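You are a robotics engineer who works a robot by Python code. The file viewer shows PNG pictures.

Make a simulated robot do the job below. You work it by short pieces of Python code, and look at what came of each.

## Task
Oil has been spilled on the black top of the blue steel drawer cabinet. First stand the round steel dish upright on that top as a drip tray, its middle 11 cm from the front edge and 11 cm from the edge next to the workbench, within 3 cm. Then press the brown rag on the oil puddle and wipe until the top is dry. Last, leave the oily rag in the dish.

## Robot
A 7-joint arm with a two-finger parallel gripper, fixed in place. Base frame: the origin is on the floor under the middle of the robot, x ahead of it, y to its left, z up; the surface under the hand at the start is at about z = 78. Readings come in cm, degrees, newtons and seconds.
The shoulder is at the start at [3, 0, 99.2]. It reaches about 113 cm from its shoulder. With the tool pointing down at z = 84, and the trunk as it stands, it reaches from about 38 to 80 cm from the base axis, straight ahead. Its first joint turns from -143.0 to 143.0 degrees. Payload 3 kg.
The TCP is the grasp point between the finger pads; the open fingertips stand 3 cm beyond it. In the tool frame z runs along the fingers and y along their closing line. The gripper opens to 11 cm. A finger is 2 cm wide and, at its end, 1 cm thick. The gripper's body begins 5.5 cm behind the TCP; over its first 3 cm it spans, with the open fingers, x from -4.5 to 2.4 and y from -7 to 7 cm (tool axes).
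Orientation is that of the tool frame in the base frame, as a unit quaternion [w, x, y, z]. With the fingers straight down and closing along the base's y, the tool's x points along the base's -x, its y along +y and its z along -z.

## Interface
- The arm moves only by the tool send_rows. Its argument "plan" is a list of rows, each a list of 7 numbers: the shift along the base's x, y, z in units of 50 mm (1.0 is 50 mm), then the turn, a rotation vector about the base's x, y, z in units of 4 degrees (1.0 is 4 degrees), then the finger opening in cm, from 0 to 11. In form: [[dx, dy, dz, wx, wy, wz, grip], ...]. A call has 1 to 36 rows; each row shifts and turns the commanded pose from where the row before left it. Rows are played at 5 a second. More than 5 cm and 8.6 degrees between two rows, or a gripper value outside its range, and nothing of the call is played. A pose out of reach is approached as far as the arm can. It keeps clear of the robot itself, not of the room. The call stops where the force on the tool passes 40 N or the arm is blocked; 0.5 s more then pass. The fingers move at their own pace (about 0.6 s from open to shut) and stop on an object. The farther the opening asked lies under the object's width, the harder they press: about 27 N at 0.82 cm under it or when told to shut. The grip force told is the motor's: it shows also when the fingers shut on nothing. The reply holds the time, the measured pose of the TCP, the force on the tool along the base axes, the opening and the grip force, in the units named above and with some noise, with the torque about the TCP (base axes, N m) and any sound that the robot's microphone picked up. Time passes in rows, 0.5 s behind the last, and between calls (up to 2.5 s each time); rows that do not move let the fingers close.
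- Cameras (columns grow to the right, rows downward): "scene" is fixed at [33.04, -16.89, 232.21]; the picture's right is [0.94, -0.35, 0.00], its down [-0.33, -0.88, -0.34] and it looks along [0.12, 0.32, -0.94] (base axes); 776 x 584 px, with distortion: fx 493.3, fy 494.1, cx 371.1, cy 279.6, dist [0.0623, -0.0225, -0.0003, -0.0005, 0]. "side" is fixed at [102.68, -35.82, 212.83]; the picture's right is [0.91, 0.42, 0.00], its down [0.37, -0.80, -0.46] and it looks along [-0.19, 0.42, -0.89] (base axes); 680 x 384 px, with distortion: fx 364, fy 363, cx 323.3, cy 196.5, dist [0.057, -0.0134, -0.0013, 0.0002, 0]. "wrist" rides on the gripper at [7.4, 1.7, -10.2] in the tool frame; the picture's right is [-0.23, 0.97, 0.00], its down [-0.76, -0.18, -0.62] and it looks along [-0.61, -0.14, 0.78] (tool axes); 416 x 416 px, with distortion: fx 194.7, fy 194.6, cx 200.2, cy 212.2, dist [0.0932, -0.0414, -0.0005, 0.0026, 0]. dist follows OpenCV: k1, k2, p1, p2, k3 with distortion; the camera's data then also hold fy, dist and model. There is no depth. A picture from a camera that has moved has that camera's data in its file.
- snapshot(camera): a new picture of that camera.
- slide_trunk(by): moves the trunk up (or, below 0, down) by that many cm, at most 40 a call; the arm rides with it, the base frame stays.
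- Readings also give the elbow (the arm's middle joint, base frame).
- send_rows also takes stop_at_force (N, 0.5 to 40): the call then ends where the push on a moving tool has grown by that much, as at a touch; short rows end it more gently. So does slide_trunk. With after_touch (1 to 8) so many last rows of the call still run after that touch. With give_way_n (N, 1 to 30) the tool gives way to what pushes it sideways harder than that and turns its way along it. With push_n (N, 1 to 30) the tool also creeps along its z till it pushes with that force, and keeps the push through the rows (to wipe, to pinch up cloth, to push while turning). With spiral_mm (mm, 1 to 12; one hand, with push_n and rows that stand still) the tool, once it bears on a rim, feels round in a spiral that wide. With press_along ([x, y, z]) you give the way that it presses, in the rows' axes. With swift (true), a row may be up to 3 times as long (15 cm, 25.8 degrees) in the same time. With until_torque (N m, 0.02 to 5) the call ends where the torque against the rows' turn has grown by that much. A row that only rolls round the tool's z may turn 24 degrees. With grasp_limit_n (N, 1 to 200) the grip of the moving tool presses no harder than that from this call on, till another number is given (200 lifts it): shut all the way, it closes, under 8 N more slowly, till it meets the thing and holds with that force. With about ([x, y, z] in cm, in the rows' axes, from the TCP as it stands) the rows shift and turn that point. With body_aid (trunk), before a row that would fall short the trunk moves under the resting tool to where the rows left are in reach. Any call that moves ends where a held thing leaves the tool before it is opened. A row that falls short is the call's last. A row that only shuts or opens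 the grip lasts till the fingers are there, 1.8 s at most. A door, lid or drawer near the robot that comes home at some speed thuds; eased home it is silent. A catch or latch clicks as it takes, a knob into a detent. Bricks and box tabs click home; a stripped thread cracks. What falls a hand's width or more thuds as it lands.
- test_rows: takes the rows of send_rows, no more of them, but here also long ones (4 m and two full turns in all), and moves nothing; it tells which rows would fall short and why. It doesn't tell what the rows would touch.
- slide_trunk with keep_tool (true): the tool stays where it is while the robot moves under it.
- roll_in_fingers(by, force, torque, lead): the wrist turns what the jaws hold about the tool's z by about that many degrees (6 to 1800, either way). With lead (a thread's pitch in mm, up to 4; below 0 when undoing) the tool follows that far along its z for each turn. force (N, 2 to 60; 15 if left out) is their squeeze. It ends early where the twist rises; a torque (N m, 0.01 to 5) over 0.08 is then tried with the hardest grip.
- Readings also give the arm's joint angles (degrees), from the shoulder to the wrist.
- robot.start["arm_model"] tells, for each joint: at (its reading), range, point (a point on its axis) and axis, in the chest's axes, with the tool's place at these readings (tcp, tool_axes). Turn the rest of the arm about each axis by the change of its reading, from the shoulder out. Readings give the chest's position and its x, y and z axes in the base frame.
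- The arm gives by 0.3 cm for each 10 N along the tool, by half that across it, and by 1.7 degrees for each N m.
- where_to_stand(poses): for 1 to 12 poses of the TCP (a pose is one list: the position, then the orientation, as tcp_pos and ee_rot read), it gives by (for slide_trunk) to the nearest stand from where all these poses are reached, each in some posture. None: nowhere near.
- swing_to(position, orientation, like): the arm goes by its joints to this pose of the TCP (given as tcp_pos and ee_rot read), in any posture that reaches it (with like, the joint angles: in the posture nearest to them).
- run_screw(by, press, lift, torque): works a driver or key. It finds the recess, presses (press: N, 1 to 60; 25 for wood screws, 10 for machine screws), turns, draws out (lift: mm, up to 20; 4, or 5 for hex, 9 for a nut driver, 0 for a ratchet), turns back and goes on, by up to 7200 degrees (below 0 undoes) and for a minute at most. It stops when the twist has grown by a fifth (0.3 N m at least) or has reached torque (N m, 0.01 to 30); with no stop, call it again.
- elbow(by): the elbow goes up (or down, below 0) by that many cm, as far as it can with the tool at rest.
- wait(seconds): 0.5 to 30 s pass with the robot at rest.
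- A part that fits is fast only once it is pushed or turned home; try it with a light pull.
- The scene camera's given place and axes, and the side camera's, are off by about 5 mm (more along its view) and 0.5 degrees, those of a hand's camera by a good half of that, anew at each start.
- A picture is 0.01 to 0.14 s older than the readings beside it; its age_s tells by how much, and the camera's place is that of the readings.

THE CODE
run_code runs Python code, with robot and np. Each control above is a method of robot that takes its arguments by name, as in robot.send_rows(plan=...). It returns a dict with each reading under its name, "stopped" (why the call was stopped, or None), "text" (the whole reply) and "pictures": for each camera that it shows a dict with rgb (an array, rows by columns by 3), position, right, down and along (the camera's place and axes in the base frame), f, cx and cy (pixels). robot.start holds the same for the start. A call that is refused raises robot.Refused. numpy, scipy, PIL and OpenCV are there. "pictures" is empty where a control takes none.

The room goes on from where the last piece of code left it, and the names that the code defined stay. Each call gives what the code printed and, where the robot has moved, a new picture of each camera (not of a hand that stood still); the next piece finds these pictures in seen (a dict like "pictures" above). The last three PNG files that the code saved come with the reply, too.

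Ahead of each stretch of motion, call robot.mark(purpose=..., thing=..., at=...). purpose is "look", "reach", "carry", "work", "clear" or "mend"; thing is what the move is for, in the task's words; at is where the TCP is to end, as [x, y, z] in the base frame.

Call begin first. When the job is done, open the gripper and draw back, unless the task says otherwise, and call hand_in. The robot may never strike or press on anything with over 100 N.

Request:
begin()

```text
The code runs in /workdir/runs/start0.
time: 0.0
tcp_pos: [42.59, 49.55, 120.27]
ee_rot: [0.0, -0.001, 1.0, -0.001]
contact_force: [0.3, -0.1, -0.4]
wrist_torque: [-0.04, 0.03, -0.01]
grip_width: 11.0
finger_force: 0.1
joint angles: [-48.5, 14.9, -1.8, 8.7, 2.6, 33.5, 51.5]
elbow: [27.53, 31.14, 146.26]
trunk travel left (down, up): [-37.1, 11.9]
chest position: [0.02, 0.02, 107.61]
chest axes: [[1.0, 0.0004, -0.0005], [-0.0004, 1.0, -0.0001], [0.0005, 0.0001, 1.0]]
at 0 s; pictures: scene, wrist, side
```

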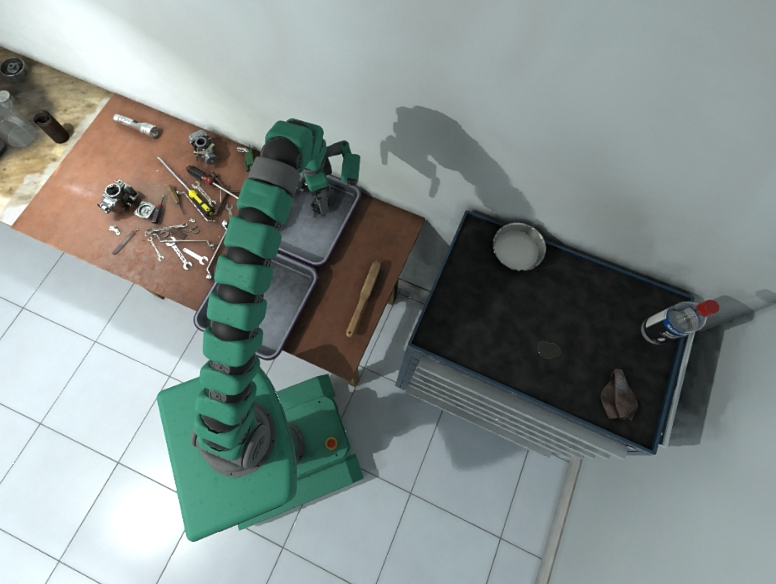

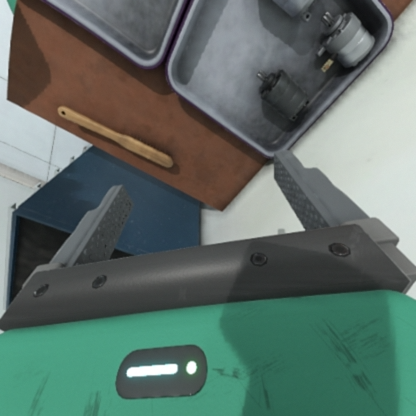

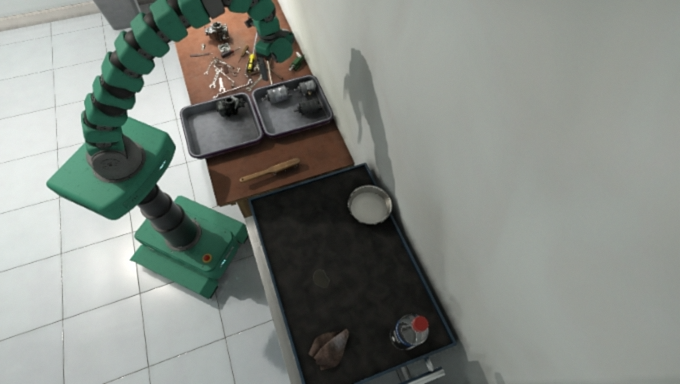

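```python
import cv2, numpy as np
from PIL import Image
S=robot.start
print(S.keys())
for k,p in S['pictures'].items():
    print(k,{a:(b if a!='rgb' else b.shape) for a,b in p.items()})
print(S['arm_model'])
def crop(p,box,sc,name,gamma=1.0):
    im=p['rgb'] if isinstance(p,dict) else p
    x0,y0,x1,y1=box
    c=im[y0:y1,x0:x1]
    c=(255*(c/255.)**gamma).astype(np.uint8)
    c=cv2.resize(c,None,fx=sc,fy=sc,interpolation=cv2.INTER_CUBIC)
    Image.fromarray(c).save(name)
crop(S['pictures']['scene'],(390,190,740,480),4,'a.png',0.7)
crop(S['pictures']['side'],(230,150,480,384),5,'b.png',0.7)
```

```text
dict_keys(['stopped', 'text', 'time', 'tcp_pos', 'ee_rot', 'contact_force', 'wrist_torque', 'grip_width', 'finger_force', 'joint angles', 'elbow', 'trunk travel left (down, up)', 'chest position', 'chest axes', 'pictures', 'arm_model'])
scene {'position': array([ 33.04, -16.89, 232.21]), 'right': array([ 0.9359, -0.3524,  0.    ]), 'down': array([-0.3314, -0.8802, -0.3398]), 'along': array([ 0.1197,  0.318 , -0.9405]), 'f': 493.3, 'cx': 371.1, 'cy': 279.6, 'fy': 494.1, 'dist': array([ 0.0623, -0.0225, -0.0003, -0.0005,  0.    ]), 'model': 'radial', 'age_s': 0.08, 'rgb': (584, 776, 3)}
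wrist {'position': array([ 35.34,  51.15, 130.46]), 'right': array([2.270e-01, 9.739e-01, 6.000e-04]), 'down': array([ 0.7623, -0.1781,  0.6222]), 'along': array([ 0.6061, -0.1407, -0.7829]), 'f': 194.7, 'cx': 200.2, 'cy': 212.2, 'fy': 194.6, 'dist': array([ 0.0932, -0.0414, -0.0005,  0.0026,  0.    ]), 'model': 'radial', 'age_s': 0.08, 'rgb': (416, 416, 3)}
side {'position': array([102.68, -35.82, 212.83]), 'right': array([0.9081, 0.4187, 0.    ]), 'down': array([ 0.3708, -0.8043, -0.4643]), 'along': array([-0.1944,  0.4216, -0.8857]), 'f': 364.0, 'cx': 323.3, 'cy': 196.5, 'fy': 363.0, 'dist': array([ 0.057 , -0.0134, -0.0013,  0.0002,  0.    ]), 'model': 'radial', 'age_s': 0.089, 'rgb': (384, 680, 3)}
{'at': [-48.5, 14.88, -1.78, 8.73, 2.58, 33.46, 51.48], 'range': [[-141.0, 141.0], [-24.0, 37.0], [-36.0, 36.0], [-17.0, 37.0], [-164.0, 164.0], [-39.0, 39.0], [-172.0, 172.0]], 'point': [[2.95, -0.01, -8.35], [6.54, 4.05, 13.36], [13.06, 11.77, 23.6], [27.64, 30.85, 38.72], [32.05, 36.38, 40.02], [42.51, 49.53, 32.34], [42.52, 49.53, 26.34]], 'axis': [[0.0005, 0.0001, -1.0], [-2.247, 1.9877, -0.0009], [0.9437, 1.0662, -1.4046], [-3.1059, 2.5143, -0.1781], [0.6126, 0.7695, 0.1806], [-2.347, 1.8686, -0.0006], [0.0003, 0.0001, -1.0]], 'slides': [False, False, False, False, False, False, False], 'tcp': [42.52, 49.53, 12.84], 'tool_axes': [[-1.0, 0.0, -0.0003], [0.0, 1.0, 0.0001], [0.0003, 0.0001, -1.0]]}
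at 0 s; pictures: a.png, b.png
```

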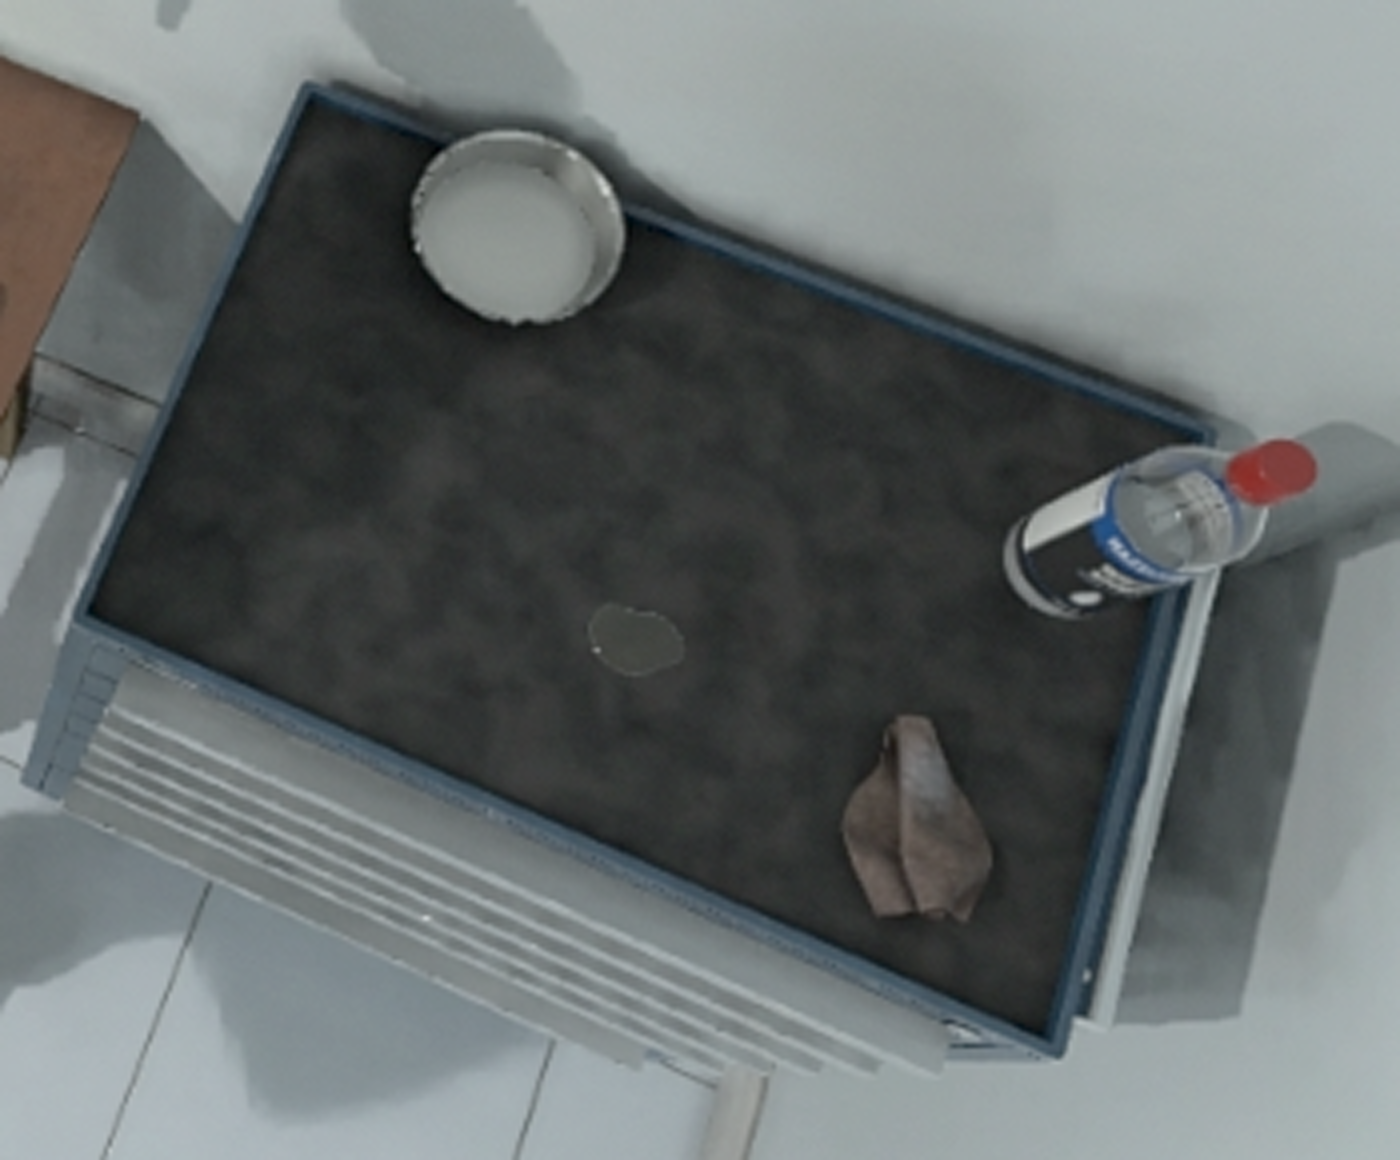

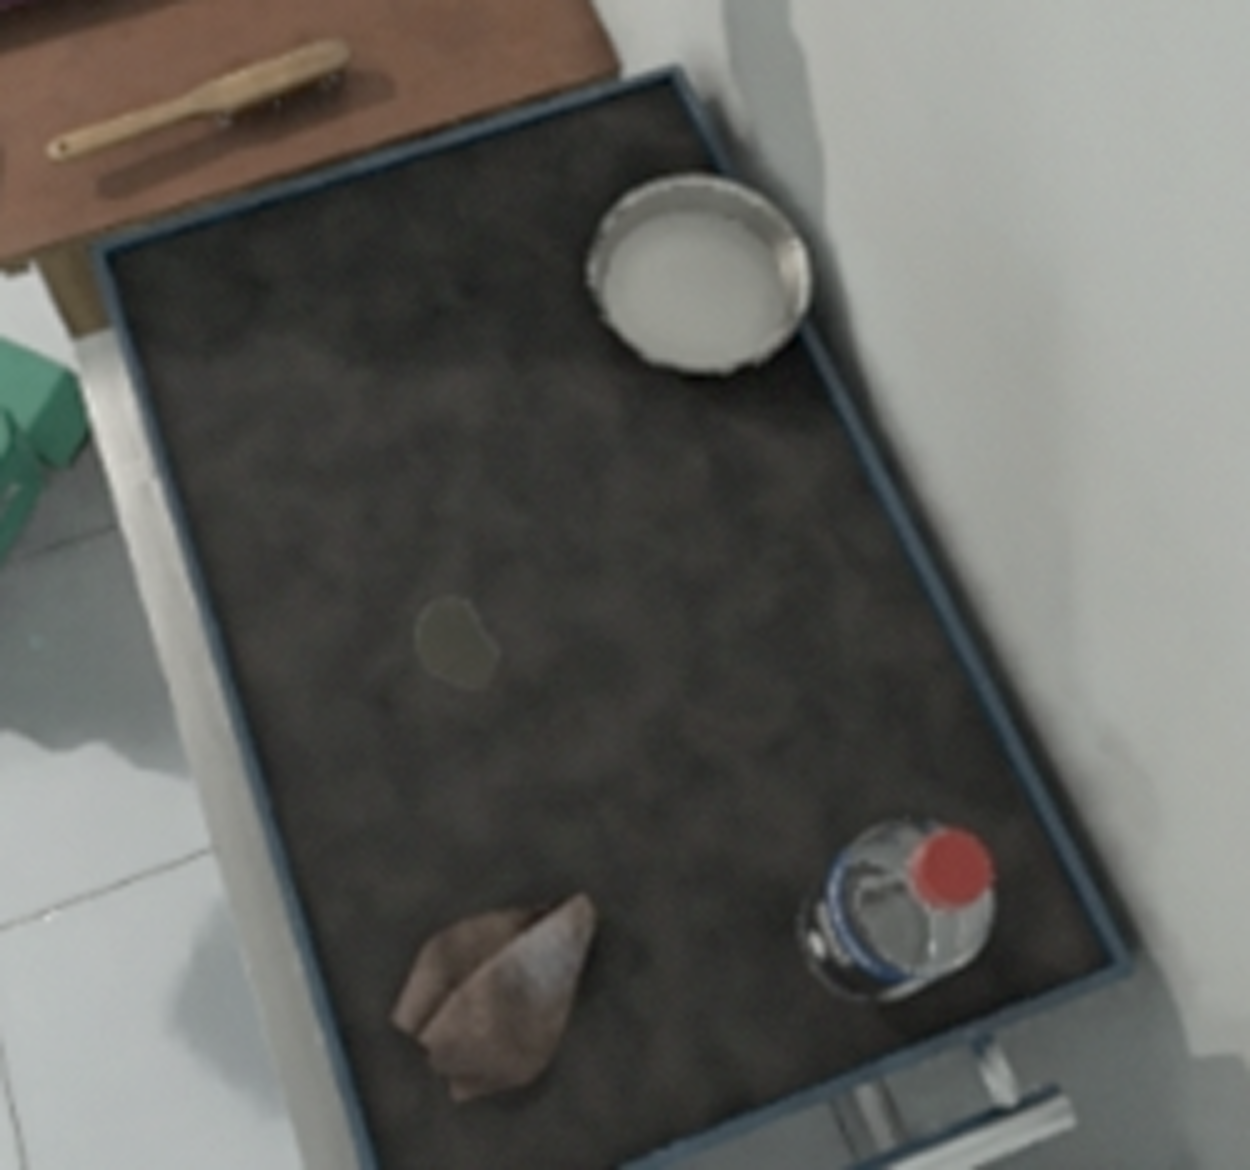

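```python
def KD(p): return np.array([[p['f'],0,p['cx']],[0,p.get('fy',p['f']),p['cy']],[0,0,1.]]),np.array(p.get('dist',np.zeros(5)),float)
def ray(p,uv):
    K,D=KD(p)
    n=cv2.undistortPointsIter(np.array(uv,float).reshape(1,1,2),K,D,None,None,(3,100,1e-9)).ravel()
    d=n[0]*np.array(p['right'])+n[1]*np.array(p['down'])+np.array(p['along'])
    return np.array(p['position'],float),d/np.linalg.norm(d)
def onz(p,uv,z):
    o,d=ray(p,uv); return o+d*(z-o[2])/d[2]
def proj(p,X):
    K,D=KD(p); X=np.atleast_2d(np.array(X,float))-p['position']
    C=np.stack([X@p['right'],X@p['down'],X@p['along']],1)
    return cv2.projectPoints(C,np.zeros(3),np.zeros(3),K,D)[0].reshape(-1,2)
def tri(*pairs):
    A=np.zeros((3,3));b=np.zeros(3);R=[]
    for p,uv in pairs:
        o,d=ray(p,uv);M=np.eye(3)-np.outer(d,d);A+=M;b+=M@o;R.append((o,M))
    X=np.linalg.solve(A,b)
    return X.round(2),[round(float(np.linalg.norm(M@(X-o))),2) for o,M in R]
sc=S['pictures']['scene'];sd=S['pictures']['side']
A=lambda u,v:(390+(u+.5)/4-.5,190+(v+.5)/4-.5)
B=lambda u,v:(230+(u+.5)/5-.5,150+(v+.5)/5-.5)
for n,a,b in [('back-left outer',(305,84),(678,64)),('front-left outer',(76,620),(92,248)),('back-right outer',(1217,430),(1133,968)),('puddle',(636,640),(456,642)),('dish rim ctr',(518,226),(699,272)),('rag tip',(912,716),(587,897)),('cap',(1286,467),(957,866)),('rag c1',(877,915),(394,1020)),('rag c2',(967,920),(455,1098)),('bench corner',(139,113),(620,70))]:
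    print(n,tri((sc,A(*a)),(sd,B(*b))))
# averaged images
def avg(cam,n=8):
    ps=[robot.snapshot(camera=cam)['pictures'][cam] for i in range(n)]
    p=dict(ps[-1]);p['rgb']=np.mean([q['rgb'].astype(float) for q in ps],0)
    return p
sc0=avg('scene');sd0=avg('side')
crop(sc0,(480,210,560,285),12,'a.png',0.8)
crop(sd0,(335,170,405,235),14,'b.png',0.8)
```

```text
back-left outer (array([85.45, 39.71, 96.36]), [0.12, 0.12])
front-left outer (array([53.25,  7.17, 96.86]), [0.06, 0.06])
back-right outer (array([132.95,  -8.47,  97.61]), [0.29, 0.29])
puddle (array([88.91, -7.64, 96.49]), [0.15, 0.15])
dish rim ctr (array([93.68, 22.14, 99.93]), [0.2, 0.2])
rag tip (array([102.61, -18.65,  98.66]), [0.18, 0.18])
cap (array([118.14, -13.14, 120.77]), [0.19, 0.19])
rag c1 (array([ 94.99, -29.25,  96.36]), [0.2, 0.2])
rag c2 (array([ 99.96, -31.44,  96.94]), [0.22, 0.22])
bench corner (array([78.19, 50.14, 76.64]), [0.48, 0.48])
at 0 s; pictures: a.png, b.png
```

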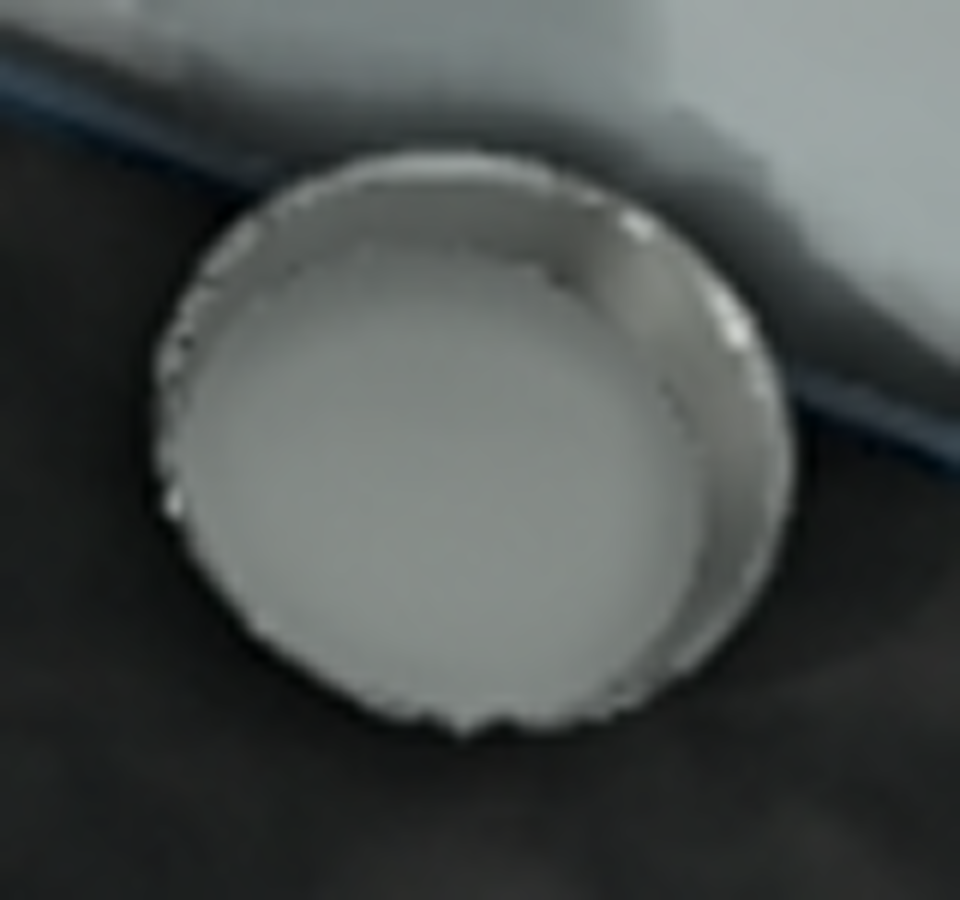

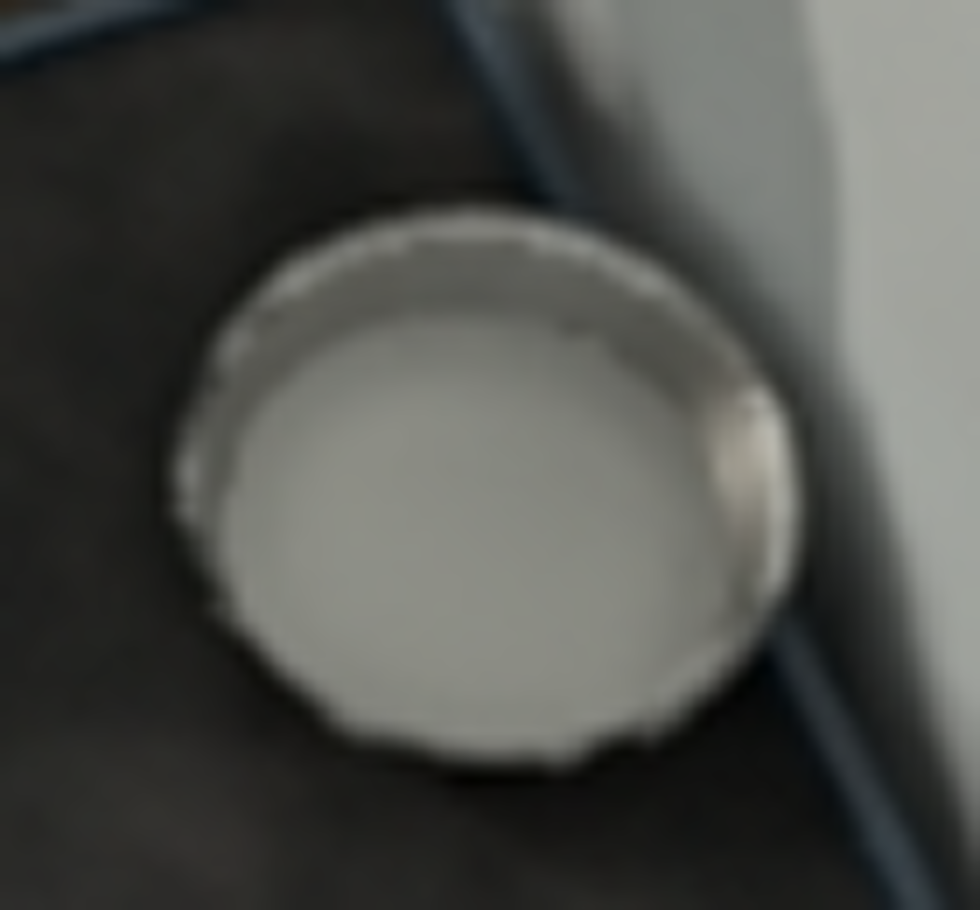

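```python
from scipy.optimize import least_squares
from scipy.spatial.transform import Rotation as Rot, Slerp
A2=lambda u,v:(480+(u+.5)/12-.5,210+(v+.5)/12-.5)
B2=lambda u,v:(335+(u+.5)/14-.5,170+(v+.5)/14-.5)
ra=[(440,148),(560,172),(650,220),(740,305),(785,400),(795,480),(770,575),(690,670),(600,718),(520,732),(370,710),(255,635),(170,510),(152,400),(200,275),(290,192)]
rb=[(470,205),(590,228),(690,295),(775,395),(803,500),(785,605),(690,715),(560,768),(460,765),(340,728),(215,605),(172,480),(215,355),(320,250)]
def fitc(obs,x0):
    def r(x):
        return [np.linalg.norm(onz(p,uv,x[2])[:2]-x[:2])-x[3] for p,uv in obs]
    s=least_squares(r,x0);return s.x.round(2),np.std(s.fun)
print(fitc([(sc,A2(*u)) for u in ra]+[(sd,B2(*u)) for u in rb],[93,22,100,7]))
ba=[(420,245),(550,275),(660,380),(705,500),(680,610),(290,280),(205,385)]
bb=[(460,312),(580,338),(690,430),(730,550),(330,352),(235,470),(220,560)]
print(fitc([(sc,A2(*u)) for u in ba]+[(sd,B2(*u)) for u in bb],[93,22,97,6]))
for z in (96,96.5,97,97.5):
    P=[onz(sc,A(*u),z) for u in [(76,620),(305,84),(1217,430),(1062,1056)]]
    Q=[onz(sd,B(*u),z) for u in [(92,248),(678,64),(1133,968)]]
    print(z,np.round(P,1).tolist(),np.round(Q,1).tolist())
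FL=np.array([53.25,7.17]); eu=np.array([.7071,-.7071]); ev=np.array([.7071,.7071])
def ortho(p,z,u0=-8,u1=76,v0=-8,v1=56,s=14,gamma=.7,grid=True):
    U,V=np.meshgrid(np.arange(u0,u1,1/s),np.arange(v1,v0,-1/s))
    XY=FL+U[...,None]*eu+V[...,None]*ev
    X=np.concatenate([XY,np.full(U.shape+(1,),z)],2).reshape(-1,3)
    m=proj(p,X).reshape(U.shape+(2,)).astype(np.float32)
    im=cv2.remap(p['rgb'].astype(np.float32),m[...,0],m[...,1],cv2.INTER_CUBIC)
    im=(255*(np.clip(im,0,255)/255)**gamma).astype(np.uint8)
    if grid:
      for u in range(-10,90,10):
        for v in range(-10,60,10):
            cv2.drawMarker(im,(int((u-u0)*s),int((v1-v)*s)),(255,255,0),0,7,1)
    return im
Image.fromarray(ortho(sc0,96.7)).save('a.png');Image.fromarray(ortho(sd0,96.7)).save('b.png')
```

```text
(array([93.73, 22.24, 99.77,  7.68]), np.float64(0.1859139181374719))
(array([93.73, 22.14, 96.98,  6.41]), np.float64(0.21914632923906907))
96 [[53.4, 7.4, 96.0], [85.7, 40.0, 96.0], [134.3, -8.1, 96.0], [101.7, -40.6, 96.0]] [[52.9, 7.4, 96.0], [85.4, 39.8, 96.0], [133.3, -8.4, 96.0]]
96.5 [[53.3, 7.3, 96.5], [85.5, 39.8, 96.5], [133.9, -8.1, 96.5], [101.4, -40.5, 96.5]] [[53.1, 7.2, 96.5], [85.4, 39.5, 96.5], [133.1, -8.5, 96.5]]
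97 [[53.2, 7.2, 97.0], [85.3, 39.6, 97.0], [133.6, -8.2, 97.0], [101.2, -40.4, 97.0]] [[53.3, 7.1, 97.0], [85.5, 39.2, 97.0], [133.0, -8.6, 97.0]]
97.5 [[53.2, 7.1, 97.5], [85.1, 39.4, 97.5], [133.2, -8.2, 97.5], [100.9, -40.3, 97.5]] [[53.5, 6.9, 97.5], [85.6, 38.8, 97.5], [132.9, -8.7, 97.5]]
at 0 s; pictures: a.png, b.png
```

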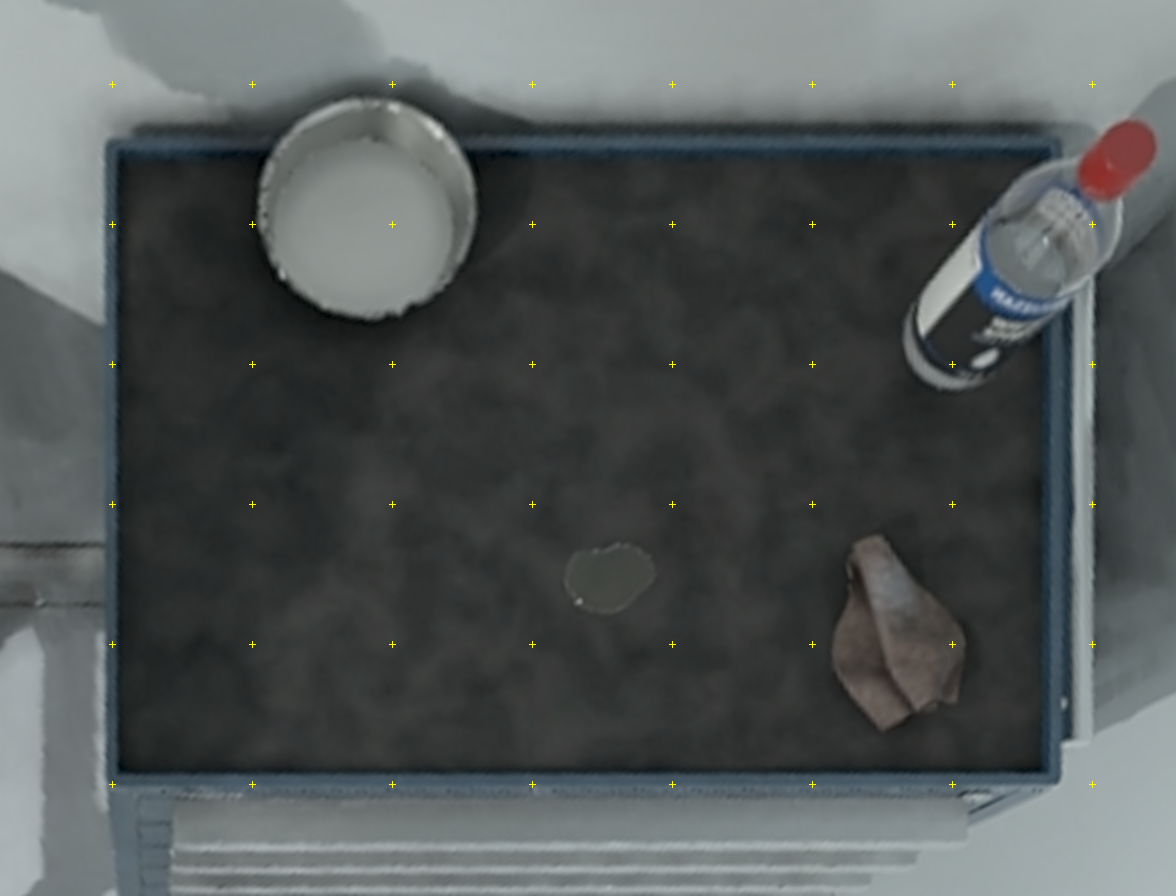

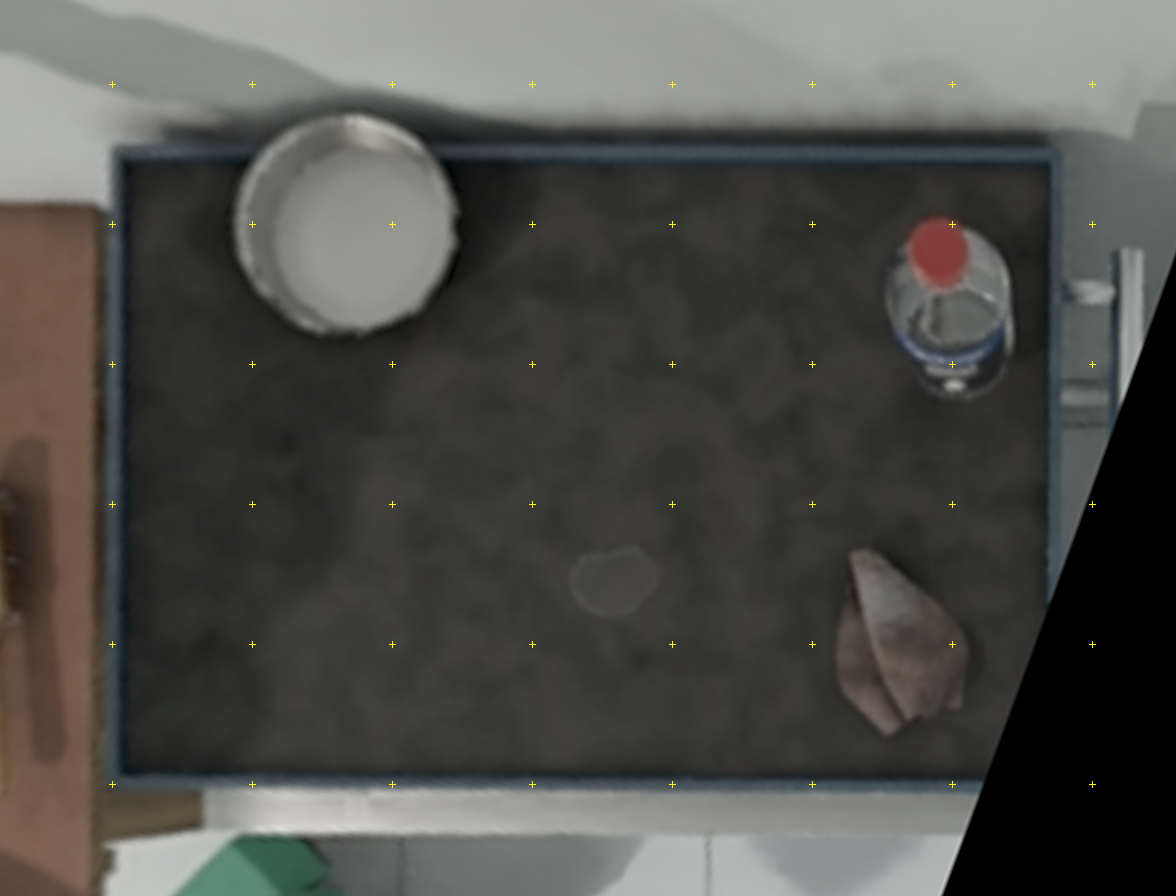

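```python
def W(u,v,z): return np.r_[FL+u*eu+v*ev,z]
def UV(X): X=np.array(X)[:2]-FL; return np.array([X@eu,X@ev])
R0=Rot.from_matrix(np.diag([-1,1,-1.]))
def ori(az,tilt,roll=0):
    # tool leans so that its fingers point outward along azimuth az
    return Rot.from_euler('z',az,degrees=True)*Rot.from_euler('y',-tilt,degrees=True)*Rot.from_euler('z',roll,degrees=True)*R0
def q(R): x=R.as_quat(); return [float(x[3]),float(x[0]),float(x[1]),float(x[2])]
def Rq(e): return Rot.from_quat([e[1],e[2],e[3],e[0]])
print(ori(0,20).as_matrix().round(2))
AM=S['arm_model']
def fk(j,chest=107.61,pts=False):
    P=np.array(AM['point'],float);Ax=np.array(AM['axis'],float)
    T=np.eye(4);out=[]
    for i in range(7):
        out.append(T[:3,:3]@P[i]+T[:3,3]+[0,0,chest])
        R=Rot.from_rotvec(Ax[i]*np.radians(j[i]-AM['at'][i])).as_matrix()
        M=np.eye(4);M[:3,:3]=R;M[:3,3]=P[i]-R@P[i];T=T@M
    p=T[:3,:3]@np.array(AM['tcp'])+T[:3,3]+[0,0,chest]
    R=T[:3,:3]@np.array(AM['tool_axes']).T
    return (p,R,np.array(out)) if pts else (p,R)
for name,P,az in [('dish',[86.7,20.5,100.5],14),('place',[62.3,6,100.5],7),('rag',[98.5,-25,99],-15),('puddle',[88,-7.6,99.5],-5)]:
    for t in (0,10,15,20,25,30,35,40,45,50,55):
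        r=robot.where_to_stand(poses=[list(P)+q(ori(az,t))])
        print(name,t,r['text'][:150].replace('\n',' | '))
```

```text
[[-0.94  0.    0.34]
 [ 0.    1.    0.  ]
 [-0.34  0.   -0.94]]
dish 0 by: None
dish 10 by: None
dish 15 by: None
dish 20 by: None
dish 25 by: 10.0
dish 30 by: 10.0
dish 35 by: 10.0
dish 40 by: 0.0
dish 45 by: 0.0
dish 50 by: 0.0
dish 55 by: 0.0
place 0 by: 0.0
place 10 by: 0.0
place 15 by: 0.0
place 20 by: 0.0
place 25 by: 0.0
place 30 by: 0.0
place 35 by: 0.0
place 40 by: 0.0
place 45 by: 0.0
place 50 by: 0.0
place 55 by: 0.0
rag 0 by: None
rag 10 by: None
rag 15 by: None
rag 20 by: None
rag 25 by: None
rag 30 by: None
rag 35 by: None
rag 40 by: None
rag 45 by: None
rag 50 by: None
rag 55 by: None
puddle 0 by: None
puddle 10 by: None
puddle 15 by: None
puddle 20 by: 10.0
puddle 25 by: 10.0
puddle 30 by: 10.0
puddle 35 by: 10.0
puddle 40 by: 0.0
puddle 45 by: 0.0
puddle 50 by: 0.0
puddle 55 by: 0.0
at 0 s; pictures: scene, wrist, side
```

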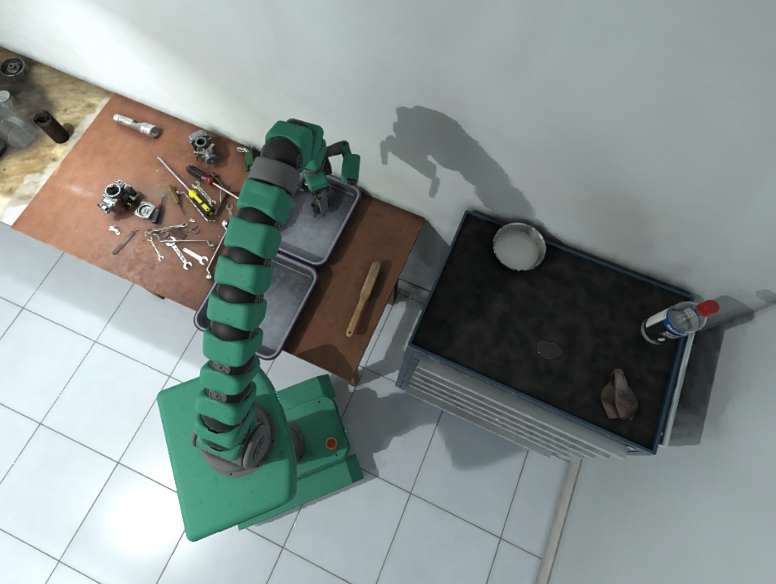

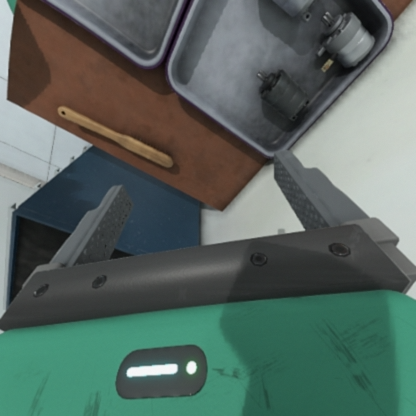

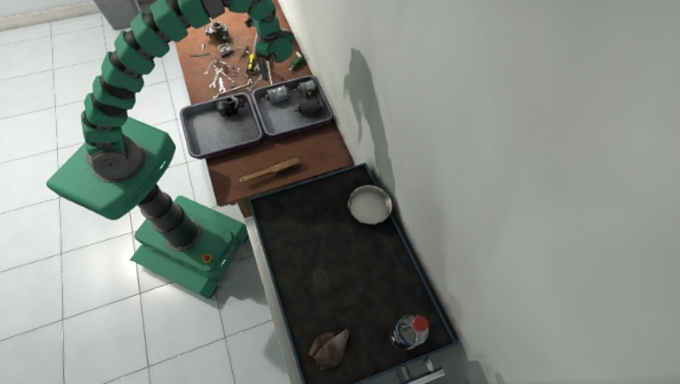

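```python
from scipy.optimize import minimize
rng=np.array(AM['range'])
def maxreach(t,z,chest):
    best=None
    def f(x): return fk([0,x[0],0,x[1],0,x[2],0],chest)
    for x0 in ([20,5,20],[25,0,10],[15,10,10]):
        s=minimize(lambda x:-f(x)[0][0],x0,bounds=[rng[1],rng[3],rng[5]],constraints=[{'type':'eq','fun':lambda x:[f(x)[0][2]-z,np.degrees(np.arctan2(f(x)[1][0,2],-f(x)[1][2,2]))-t]}],method='SLSQP')
        if s.success and (best is None or s.fun<best.fun): best=s
    return (round(-best.fun-3,1),best.x.round(1)) if best else None
for t in (0,10,15,20,25,30,35,40,45,50,55,60,65,70):
    print(t,[maxreach(t,96.4+3*np.cos(np.radians(t)),c) for c in (107.6,119.5)])
for t in (20,30,40,45,50,55,60,65,70,80):
    lo,hi=70,115
    for i in range(7):
        m=(lo+hi)/2;a=np.radians(-15)
        r=robot.where_to_stand(poses=[[3+m*np.cos(a),m*np.sin(a),98.5]+q(ori(-15,t))])
        if r['by'] is None: hi=m
        else: lo=m;by=r['by']
    print(t,lo,by)
```

```text
0 [(np.float64(72.6), array([27.7, -4.2, 37.9])), (np.float64(71.1), array([31.1, -4.2, 34.5]))]
10 [(np.float64(75.9), array([27.8, -4.2, 34.4])), (np.float64(74.4), array([31.2, -4.2, 31. ]))]
15 [(np.float64(77.6), array([27.9, -4.2, 32.6])), (np.float64(76.0), array([31.3, -4.2, 29.2]))]
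20 [(np.float64(79.2), array([28.1, -4.2, 30.8])), (np.float64(77.5), array([31.5, -4.2, 27.4]))]
25 [(np.float64(80.7), array([28.3, -4.2, 28.9])), (np.float64(78.9), array([31.7, -4.2, 25.5]))]
30 [(np.float64(82.2), array([28.6, -4.2, 27. ])), (np.float64(80.2), array([32. , -4.2, 23.6]))]
35 [(np.float64(83.5), array([28.9, -4.2, 25. ])), (np.float64(81.3), array([32.3, -4.2, 21.6]))]
40 [(np.float64(84.7), array([29.2, -4.2, 23. ])), (np.float64(82.3), array([32.6, -4.2, 19.6]))]
45 [(np.float64(85.8), array([29.6, -4.2, 21. ])), (np.float64(83.2), array([33. , -4.2, 17.5]))]
50 [(np.float64(86.8), array([30. , -4.2, 18.9])), (np.float64(83.8), array([33.5, -4.2, 15.4]))]
55 [(np.float64(87.5), array([30.4, -4.2, 16.8])), (np.float64(84.3), array([33.9, -4.2, 13.3]))]
60 [(np.float64(88.2), array([30.9, -4.2, 14.6])), (np.float64(84.6), array([34.5, -4.2, 11.1]))]
65 [(np.float64(88.6), array([31.4, -4.2, 12.5])), (np.float64(84.6), array([35. , -4.2,  8.9]))]
70 [(np.float64(88.8), array([32. , -4.2, 10.3])), (np.float64(84.5), array([35.6, -4.2,  6.7]))]
20 85.46875 10.0
30 88.984375 10.0
40 92.5 0.0
45 93.90625 0.0
50 95.3125 0.0
55 96.71875 0.0
60 97.7734375 0.0
65 98.4765625 0.0
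70 99.1796875 0.0
80 100.234375 -10.0
at 0 s; pictures: scene, wrist, side
```

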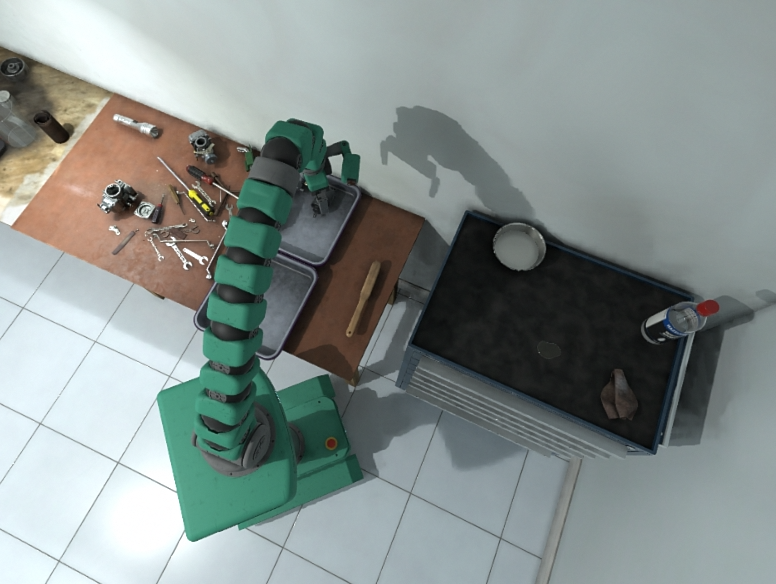

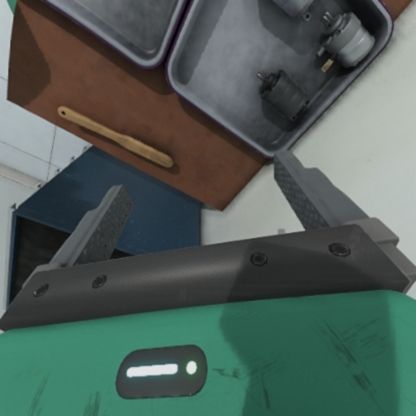

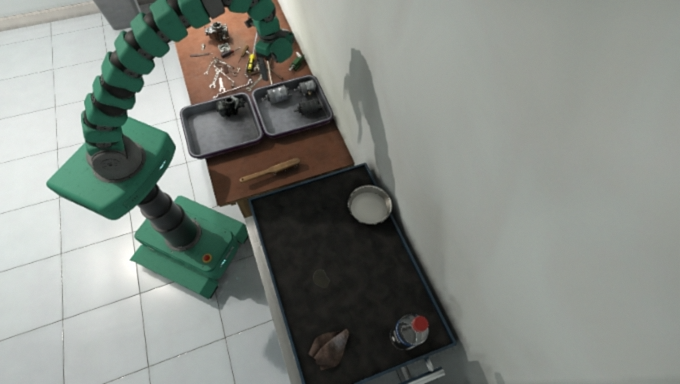

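```python
crop(sc0,(585,358,655,430),13,'a.png',0.6)
crop(sd0,(298,318,360,380),15,'b.png',0.6)
crop(sc0,(250,105,380,230),7,'c1.png',0.7);crop(sd0,(200,0,330,125),7,'c2.png',0.7)
Image.fromarray(np.hstack([np.array(Image.open('c1.png')),np.array(Image.open('c2.png'))])).save('c.png')
import os;os.remove('c1.png');os.remove('c2.png')
```

```text
at 0 s; pictures: a.png, b.png, c.png
```

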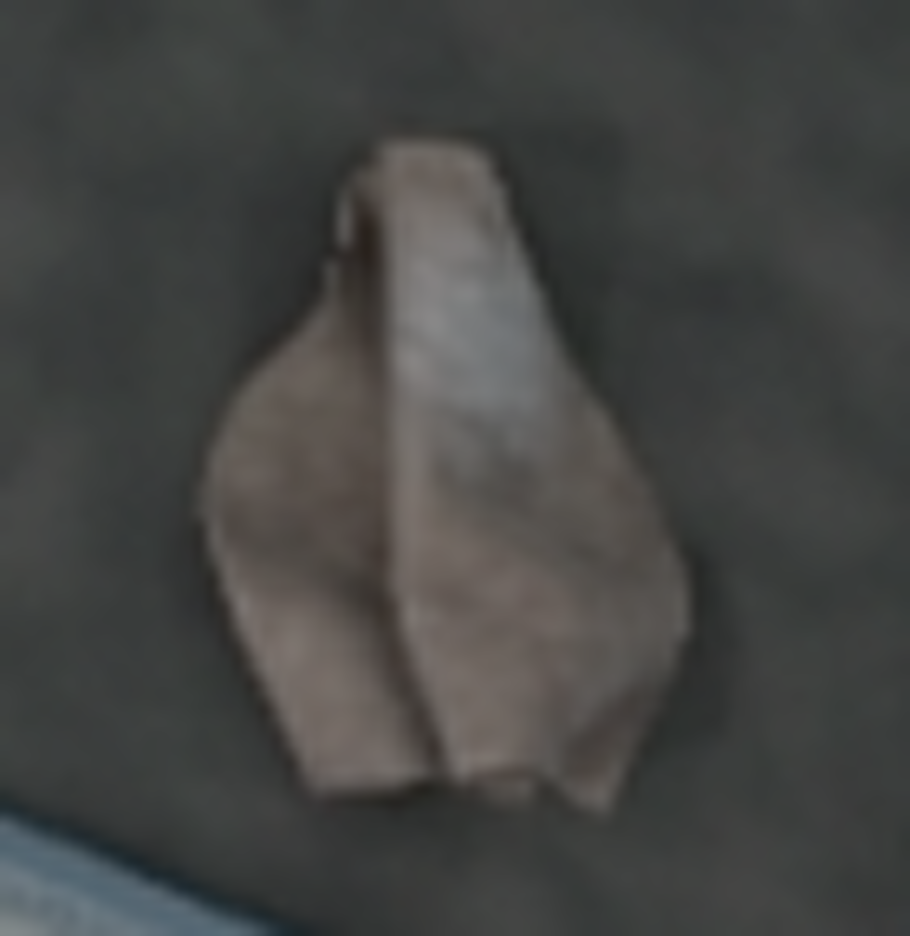

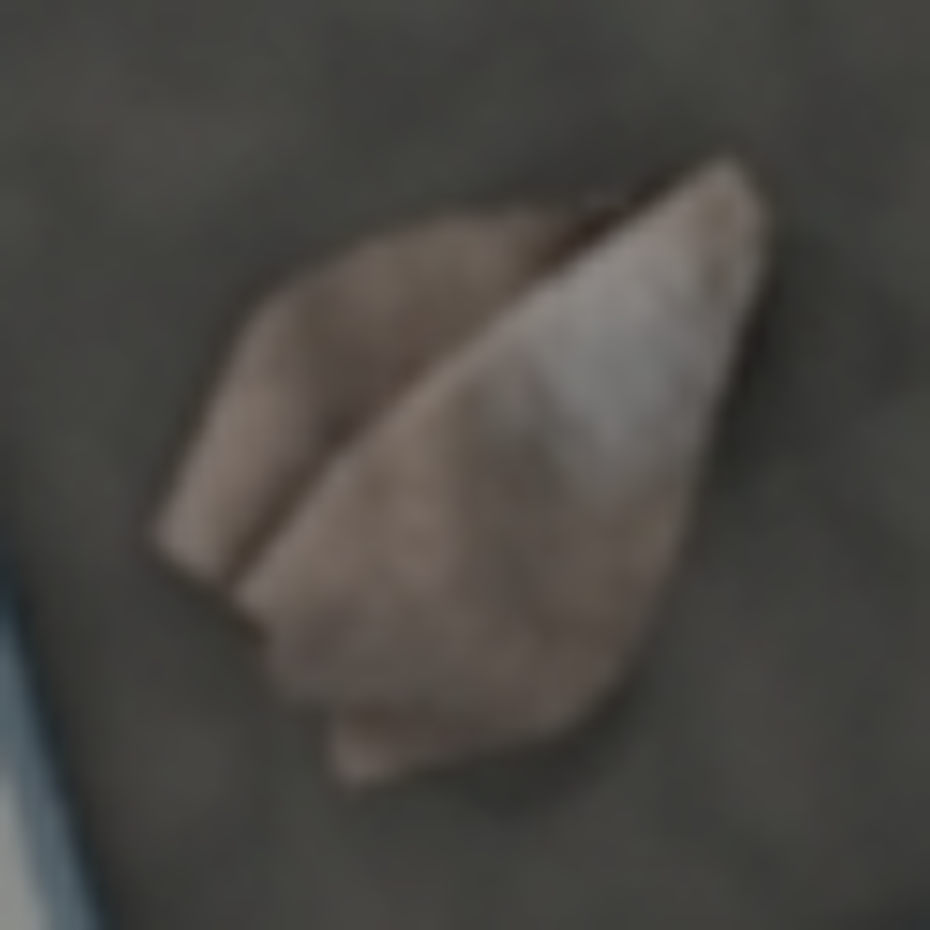

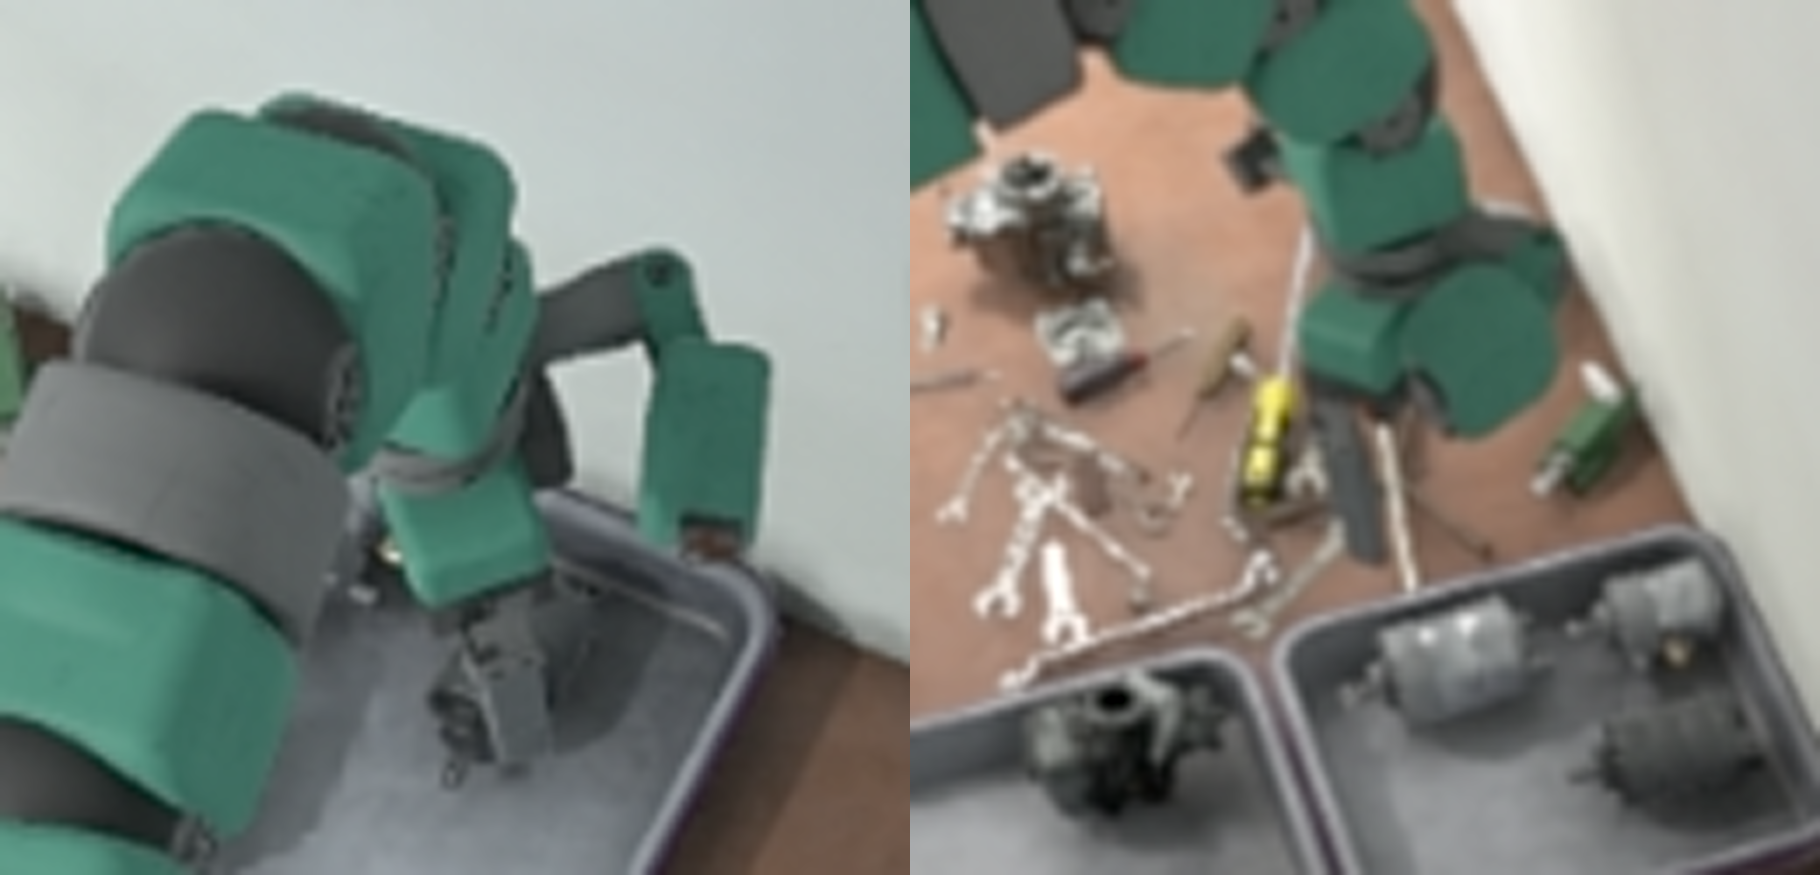

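```python
C1=lambda u,v:(250+(u+.5)/7-.5,105+(v+.5)/7-.5)
C2=lambda u,v:(200+(u-910+.5)/7-.5,(v+.5)/7-.5)
P0=np.array(S['tcp_pos']);Rs=Rq(S['ee_rot'])
def tool2w(p,P=P0,R=Rs): return P+R.apply(p)
for n,p in [('cam',[7.4,1.7,-10.2]),('tip-y',[0,-6,3]),('tip+y',[0,6,3]),('b1',[2.4,-7,-5.5]),('b2',[-4.5,-7,-5.5])]:
    X=tool2w(p);a=proj(sc,X)[0];b=proj(sd,X)[0]
    print(n,((a-[250,105]+.5)*7).round(),((b-[200,0]+.5)*7+[910,0]).round())
for n,a,b in [('tip',(520,770),(1368,562)),('hinge',(660,270),(1548,243)),('housing bottom',(715,535),(1440,420))]:
    X,e=tri((sc,C1(*a)),(sd,C2(*b)));print(n,X,e,Rs.inv().apply(X-P0).round(1))
def row(P,R,P2,R2,g):
    return list((np.array(P2)-P)/5)+list(np.degrees((R2*R.inv()).as_rotvec())/4)+[g]
def pol(r,az,z): a=np.radians(az);return np.array([3+r*np.cos(a),r*np.sin(a),z])
for t in (45,55):
    Pm=pol(80,-15,110);Rm=ori(-15,t)
    plan=[row(P0,Rs,pol(70,15,118),ori(15,20),8),row(pol(70,15,118),ori(15,20),Pm,Rm,8),row(Pm,Rm,pol(90,-15,98.5),Rm,8)]+[row(pol(90,-15,0),Rm,pol(91,-15,0),Rm,8)]*12
    r=robot.test_rows(plan=plan);print(t,r['text'])
print(r.keys())
```

```text
cam [201. 453.] [1254.  185.]
tip-y [519. 759.] [1355.  555.]
tip+y [416. 494.] [1465.  401.]
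b1 [440. 689.] [1273.  417.]
b2 [628. 627.] [1402.  462.]
tip [ 42.72  44.01 116.06] [0.3, 0.3] [-0.1 -5.5  4.2]
hinge [ 51.57  50.52 133.46] [0.1, 0.1] [ -9.    0.9 -13.2]
housing bottom [ 50.31  42.   130.21] [0.33, 0.33] [-7.7 -7.6 -9.9]
45 would fall short: row 8, 9, 10, 11, 12, 13, 14, 15 (row 8: the arm can't take that pose from this posture; short by 1.1 cm and 0.0 degrees; no clear posture reaches the last pose from here; with body_aid the robot looks for a place from which the rows are in reach)
55 would fall short: row 10, 11, 12, 13, 14, 15 (row 10: the arm can't take that pose from this posture; short by 0.4 cm and 0.0 degrees; no clear posture reaches the last pose from here; with body_aid the robot looks for a place from which the rows are in reach)
dict_keys(['stopped', 'text', 'would fall short', 'pictures'])
at 0 s; pictures: scene, wrist, side
```

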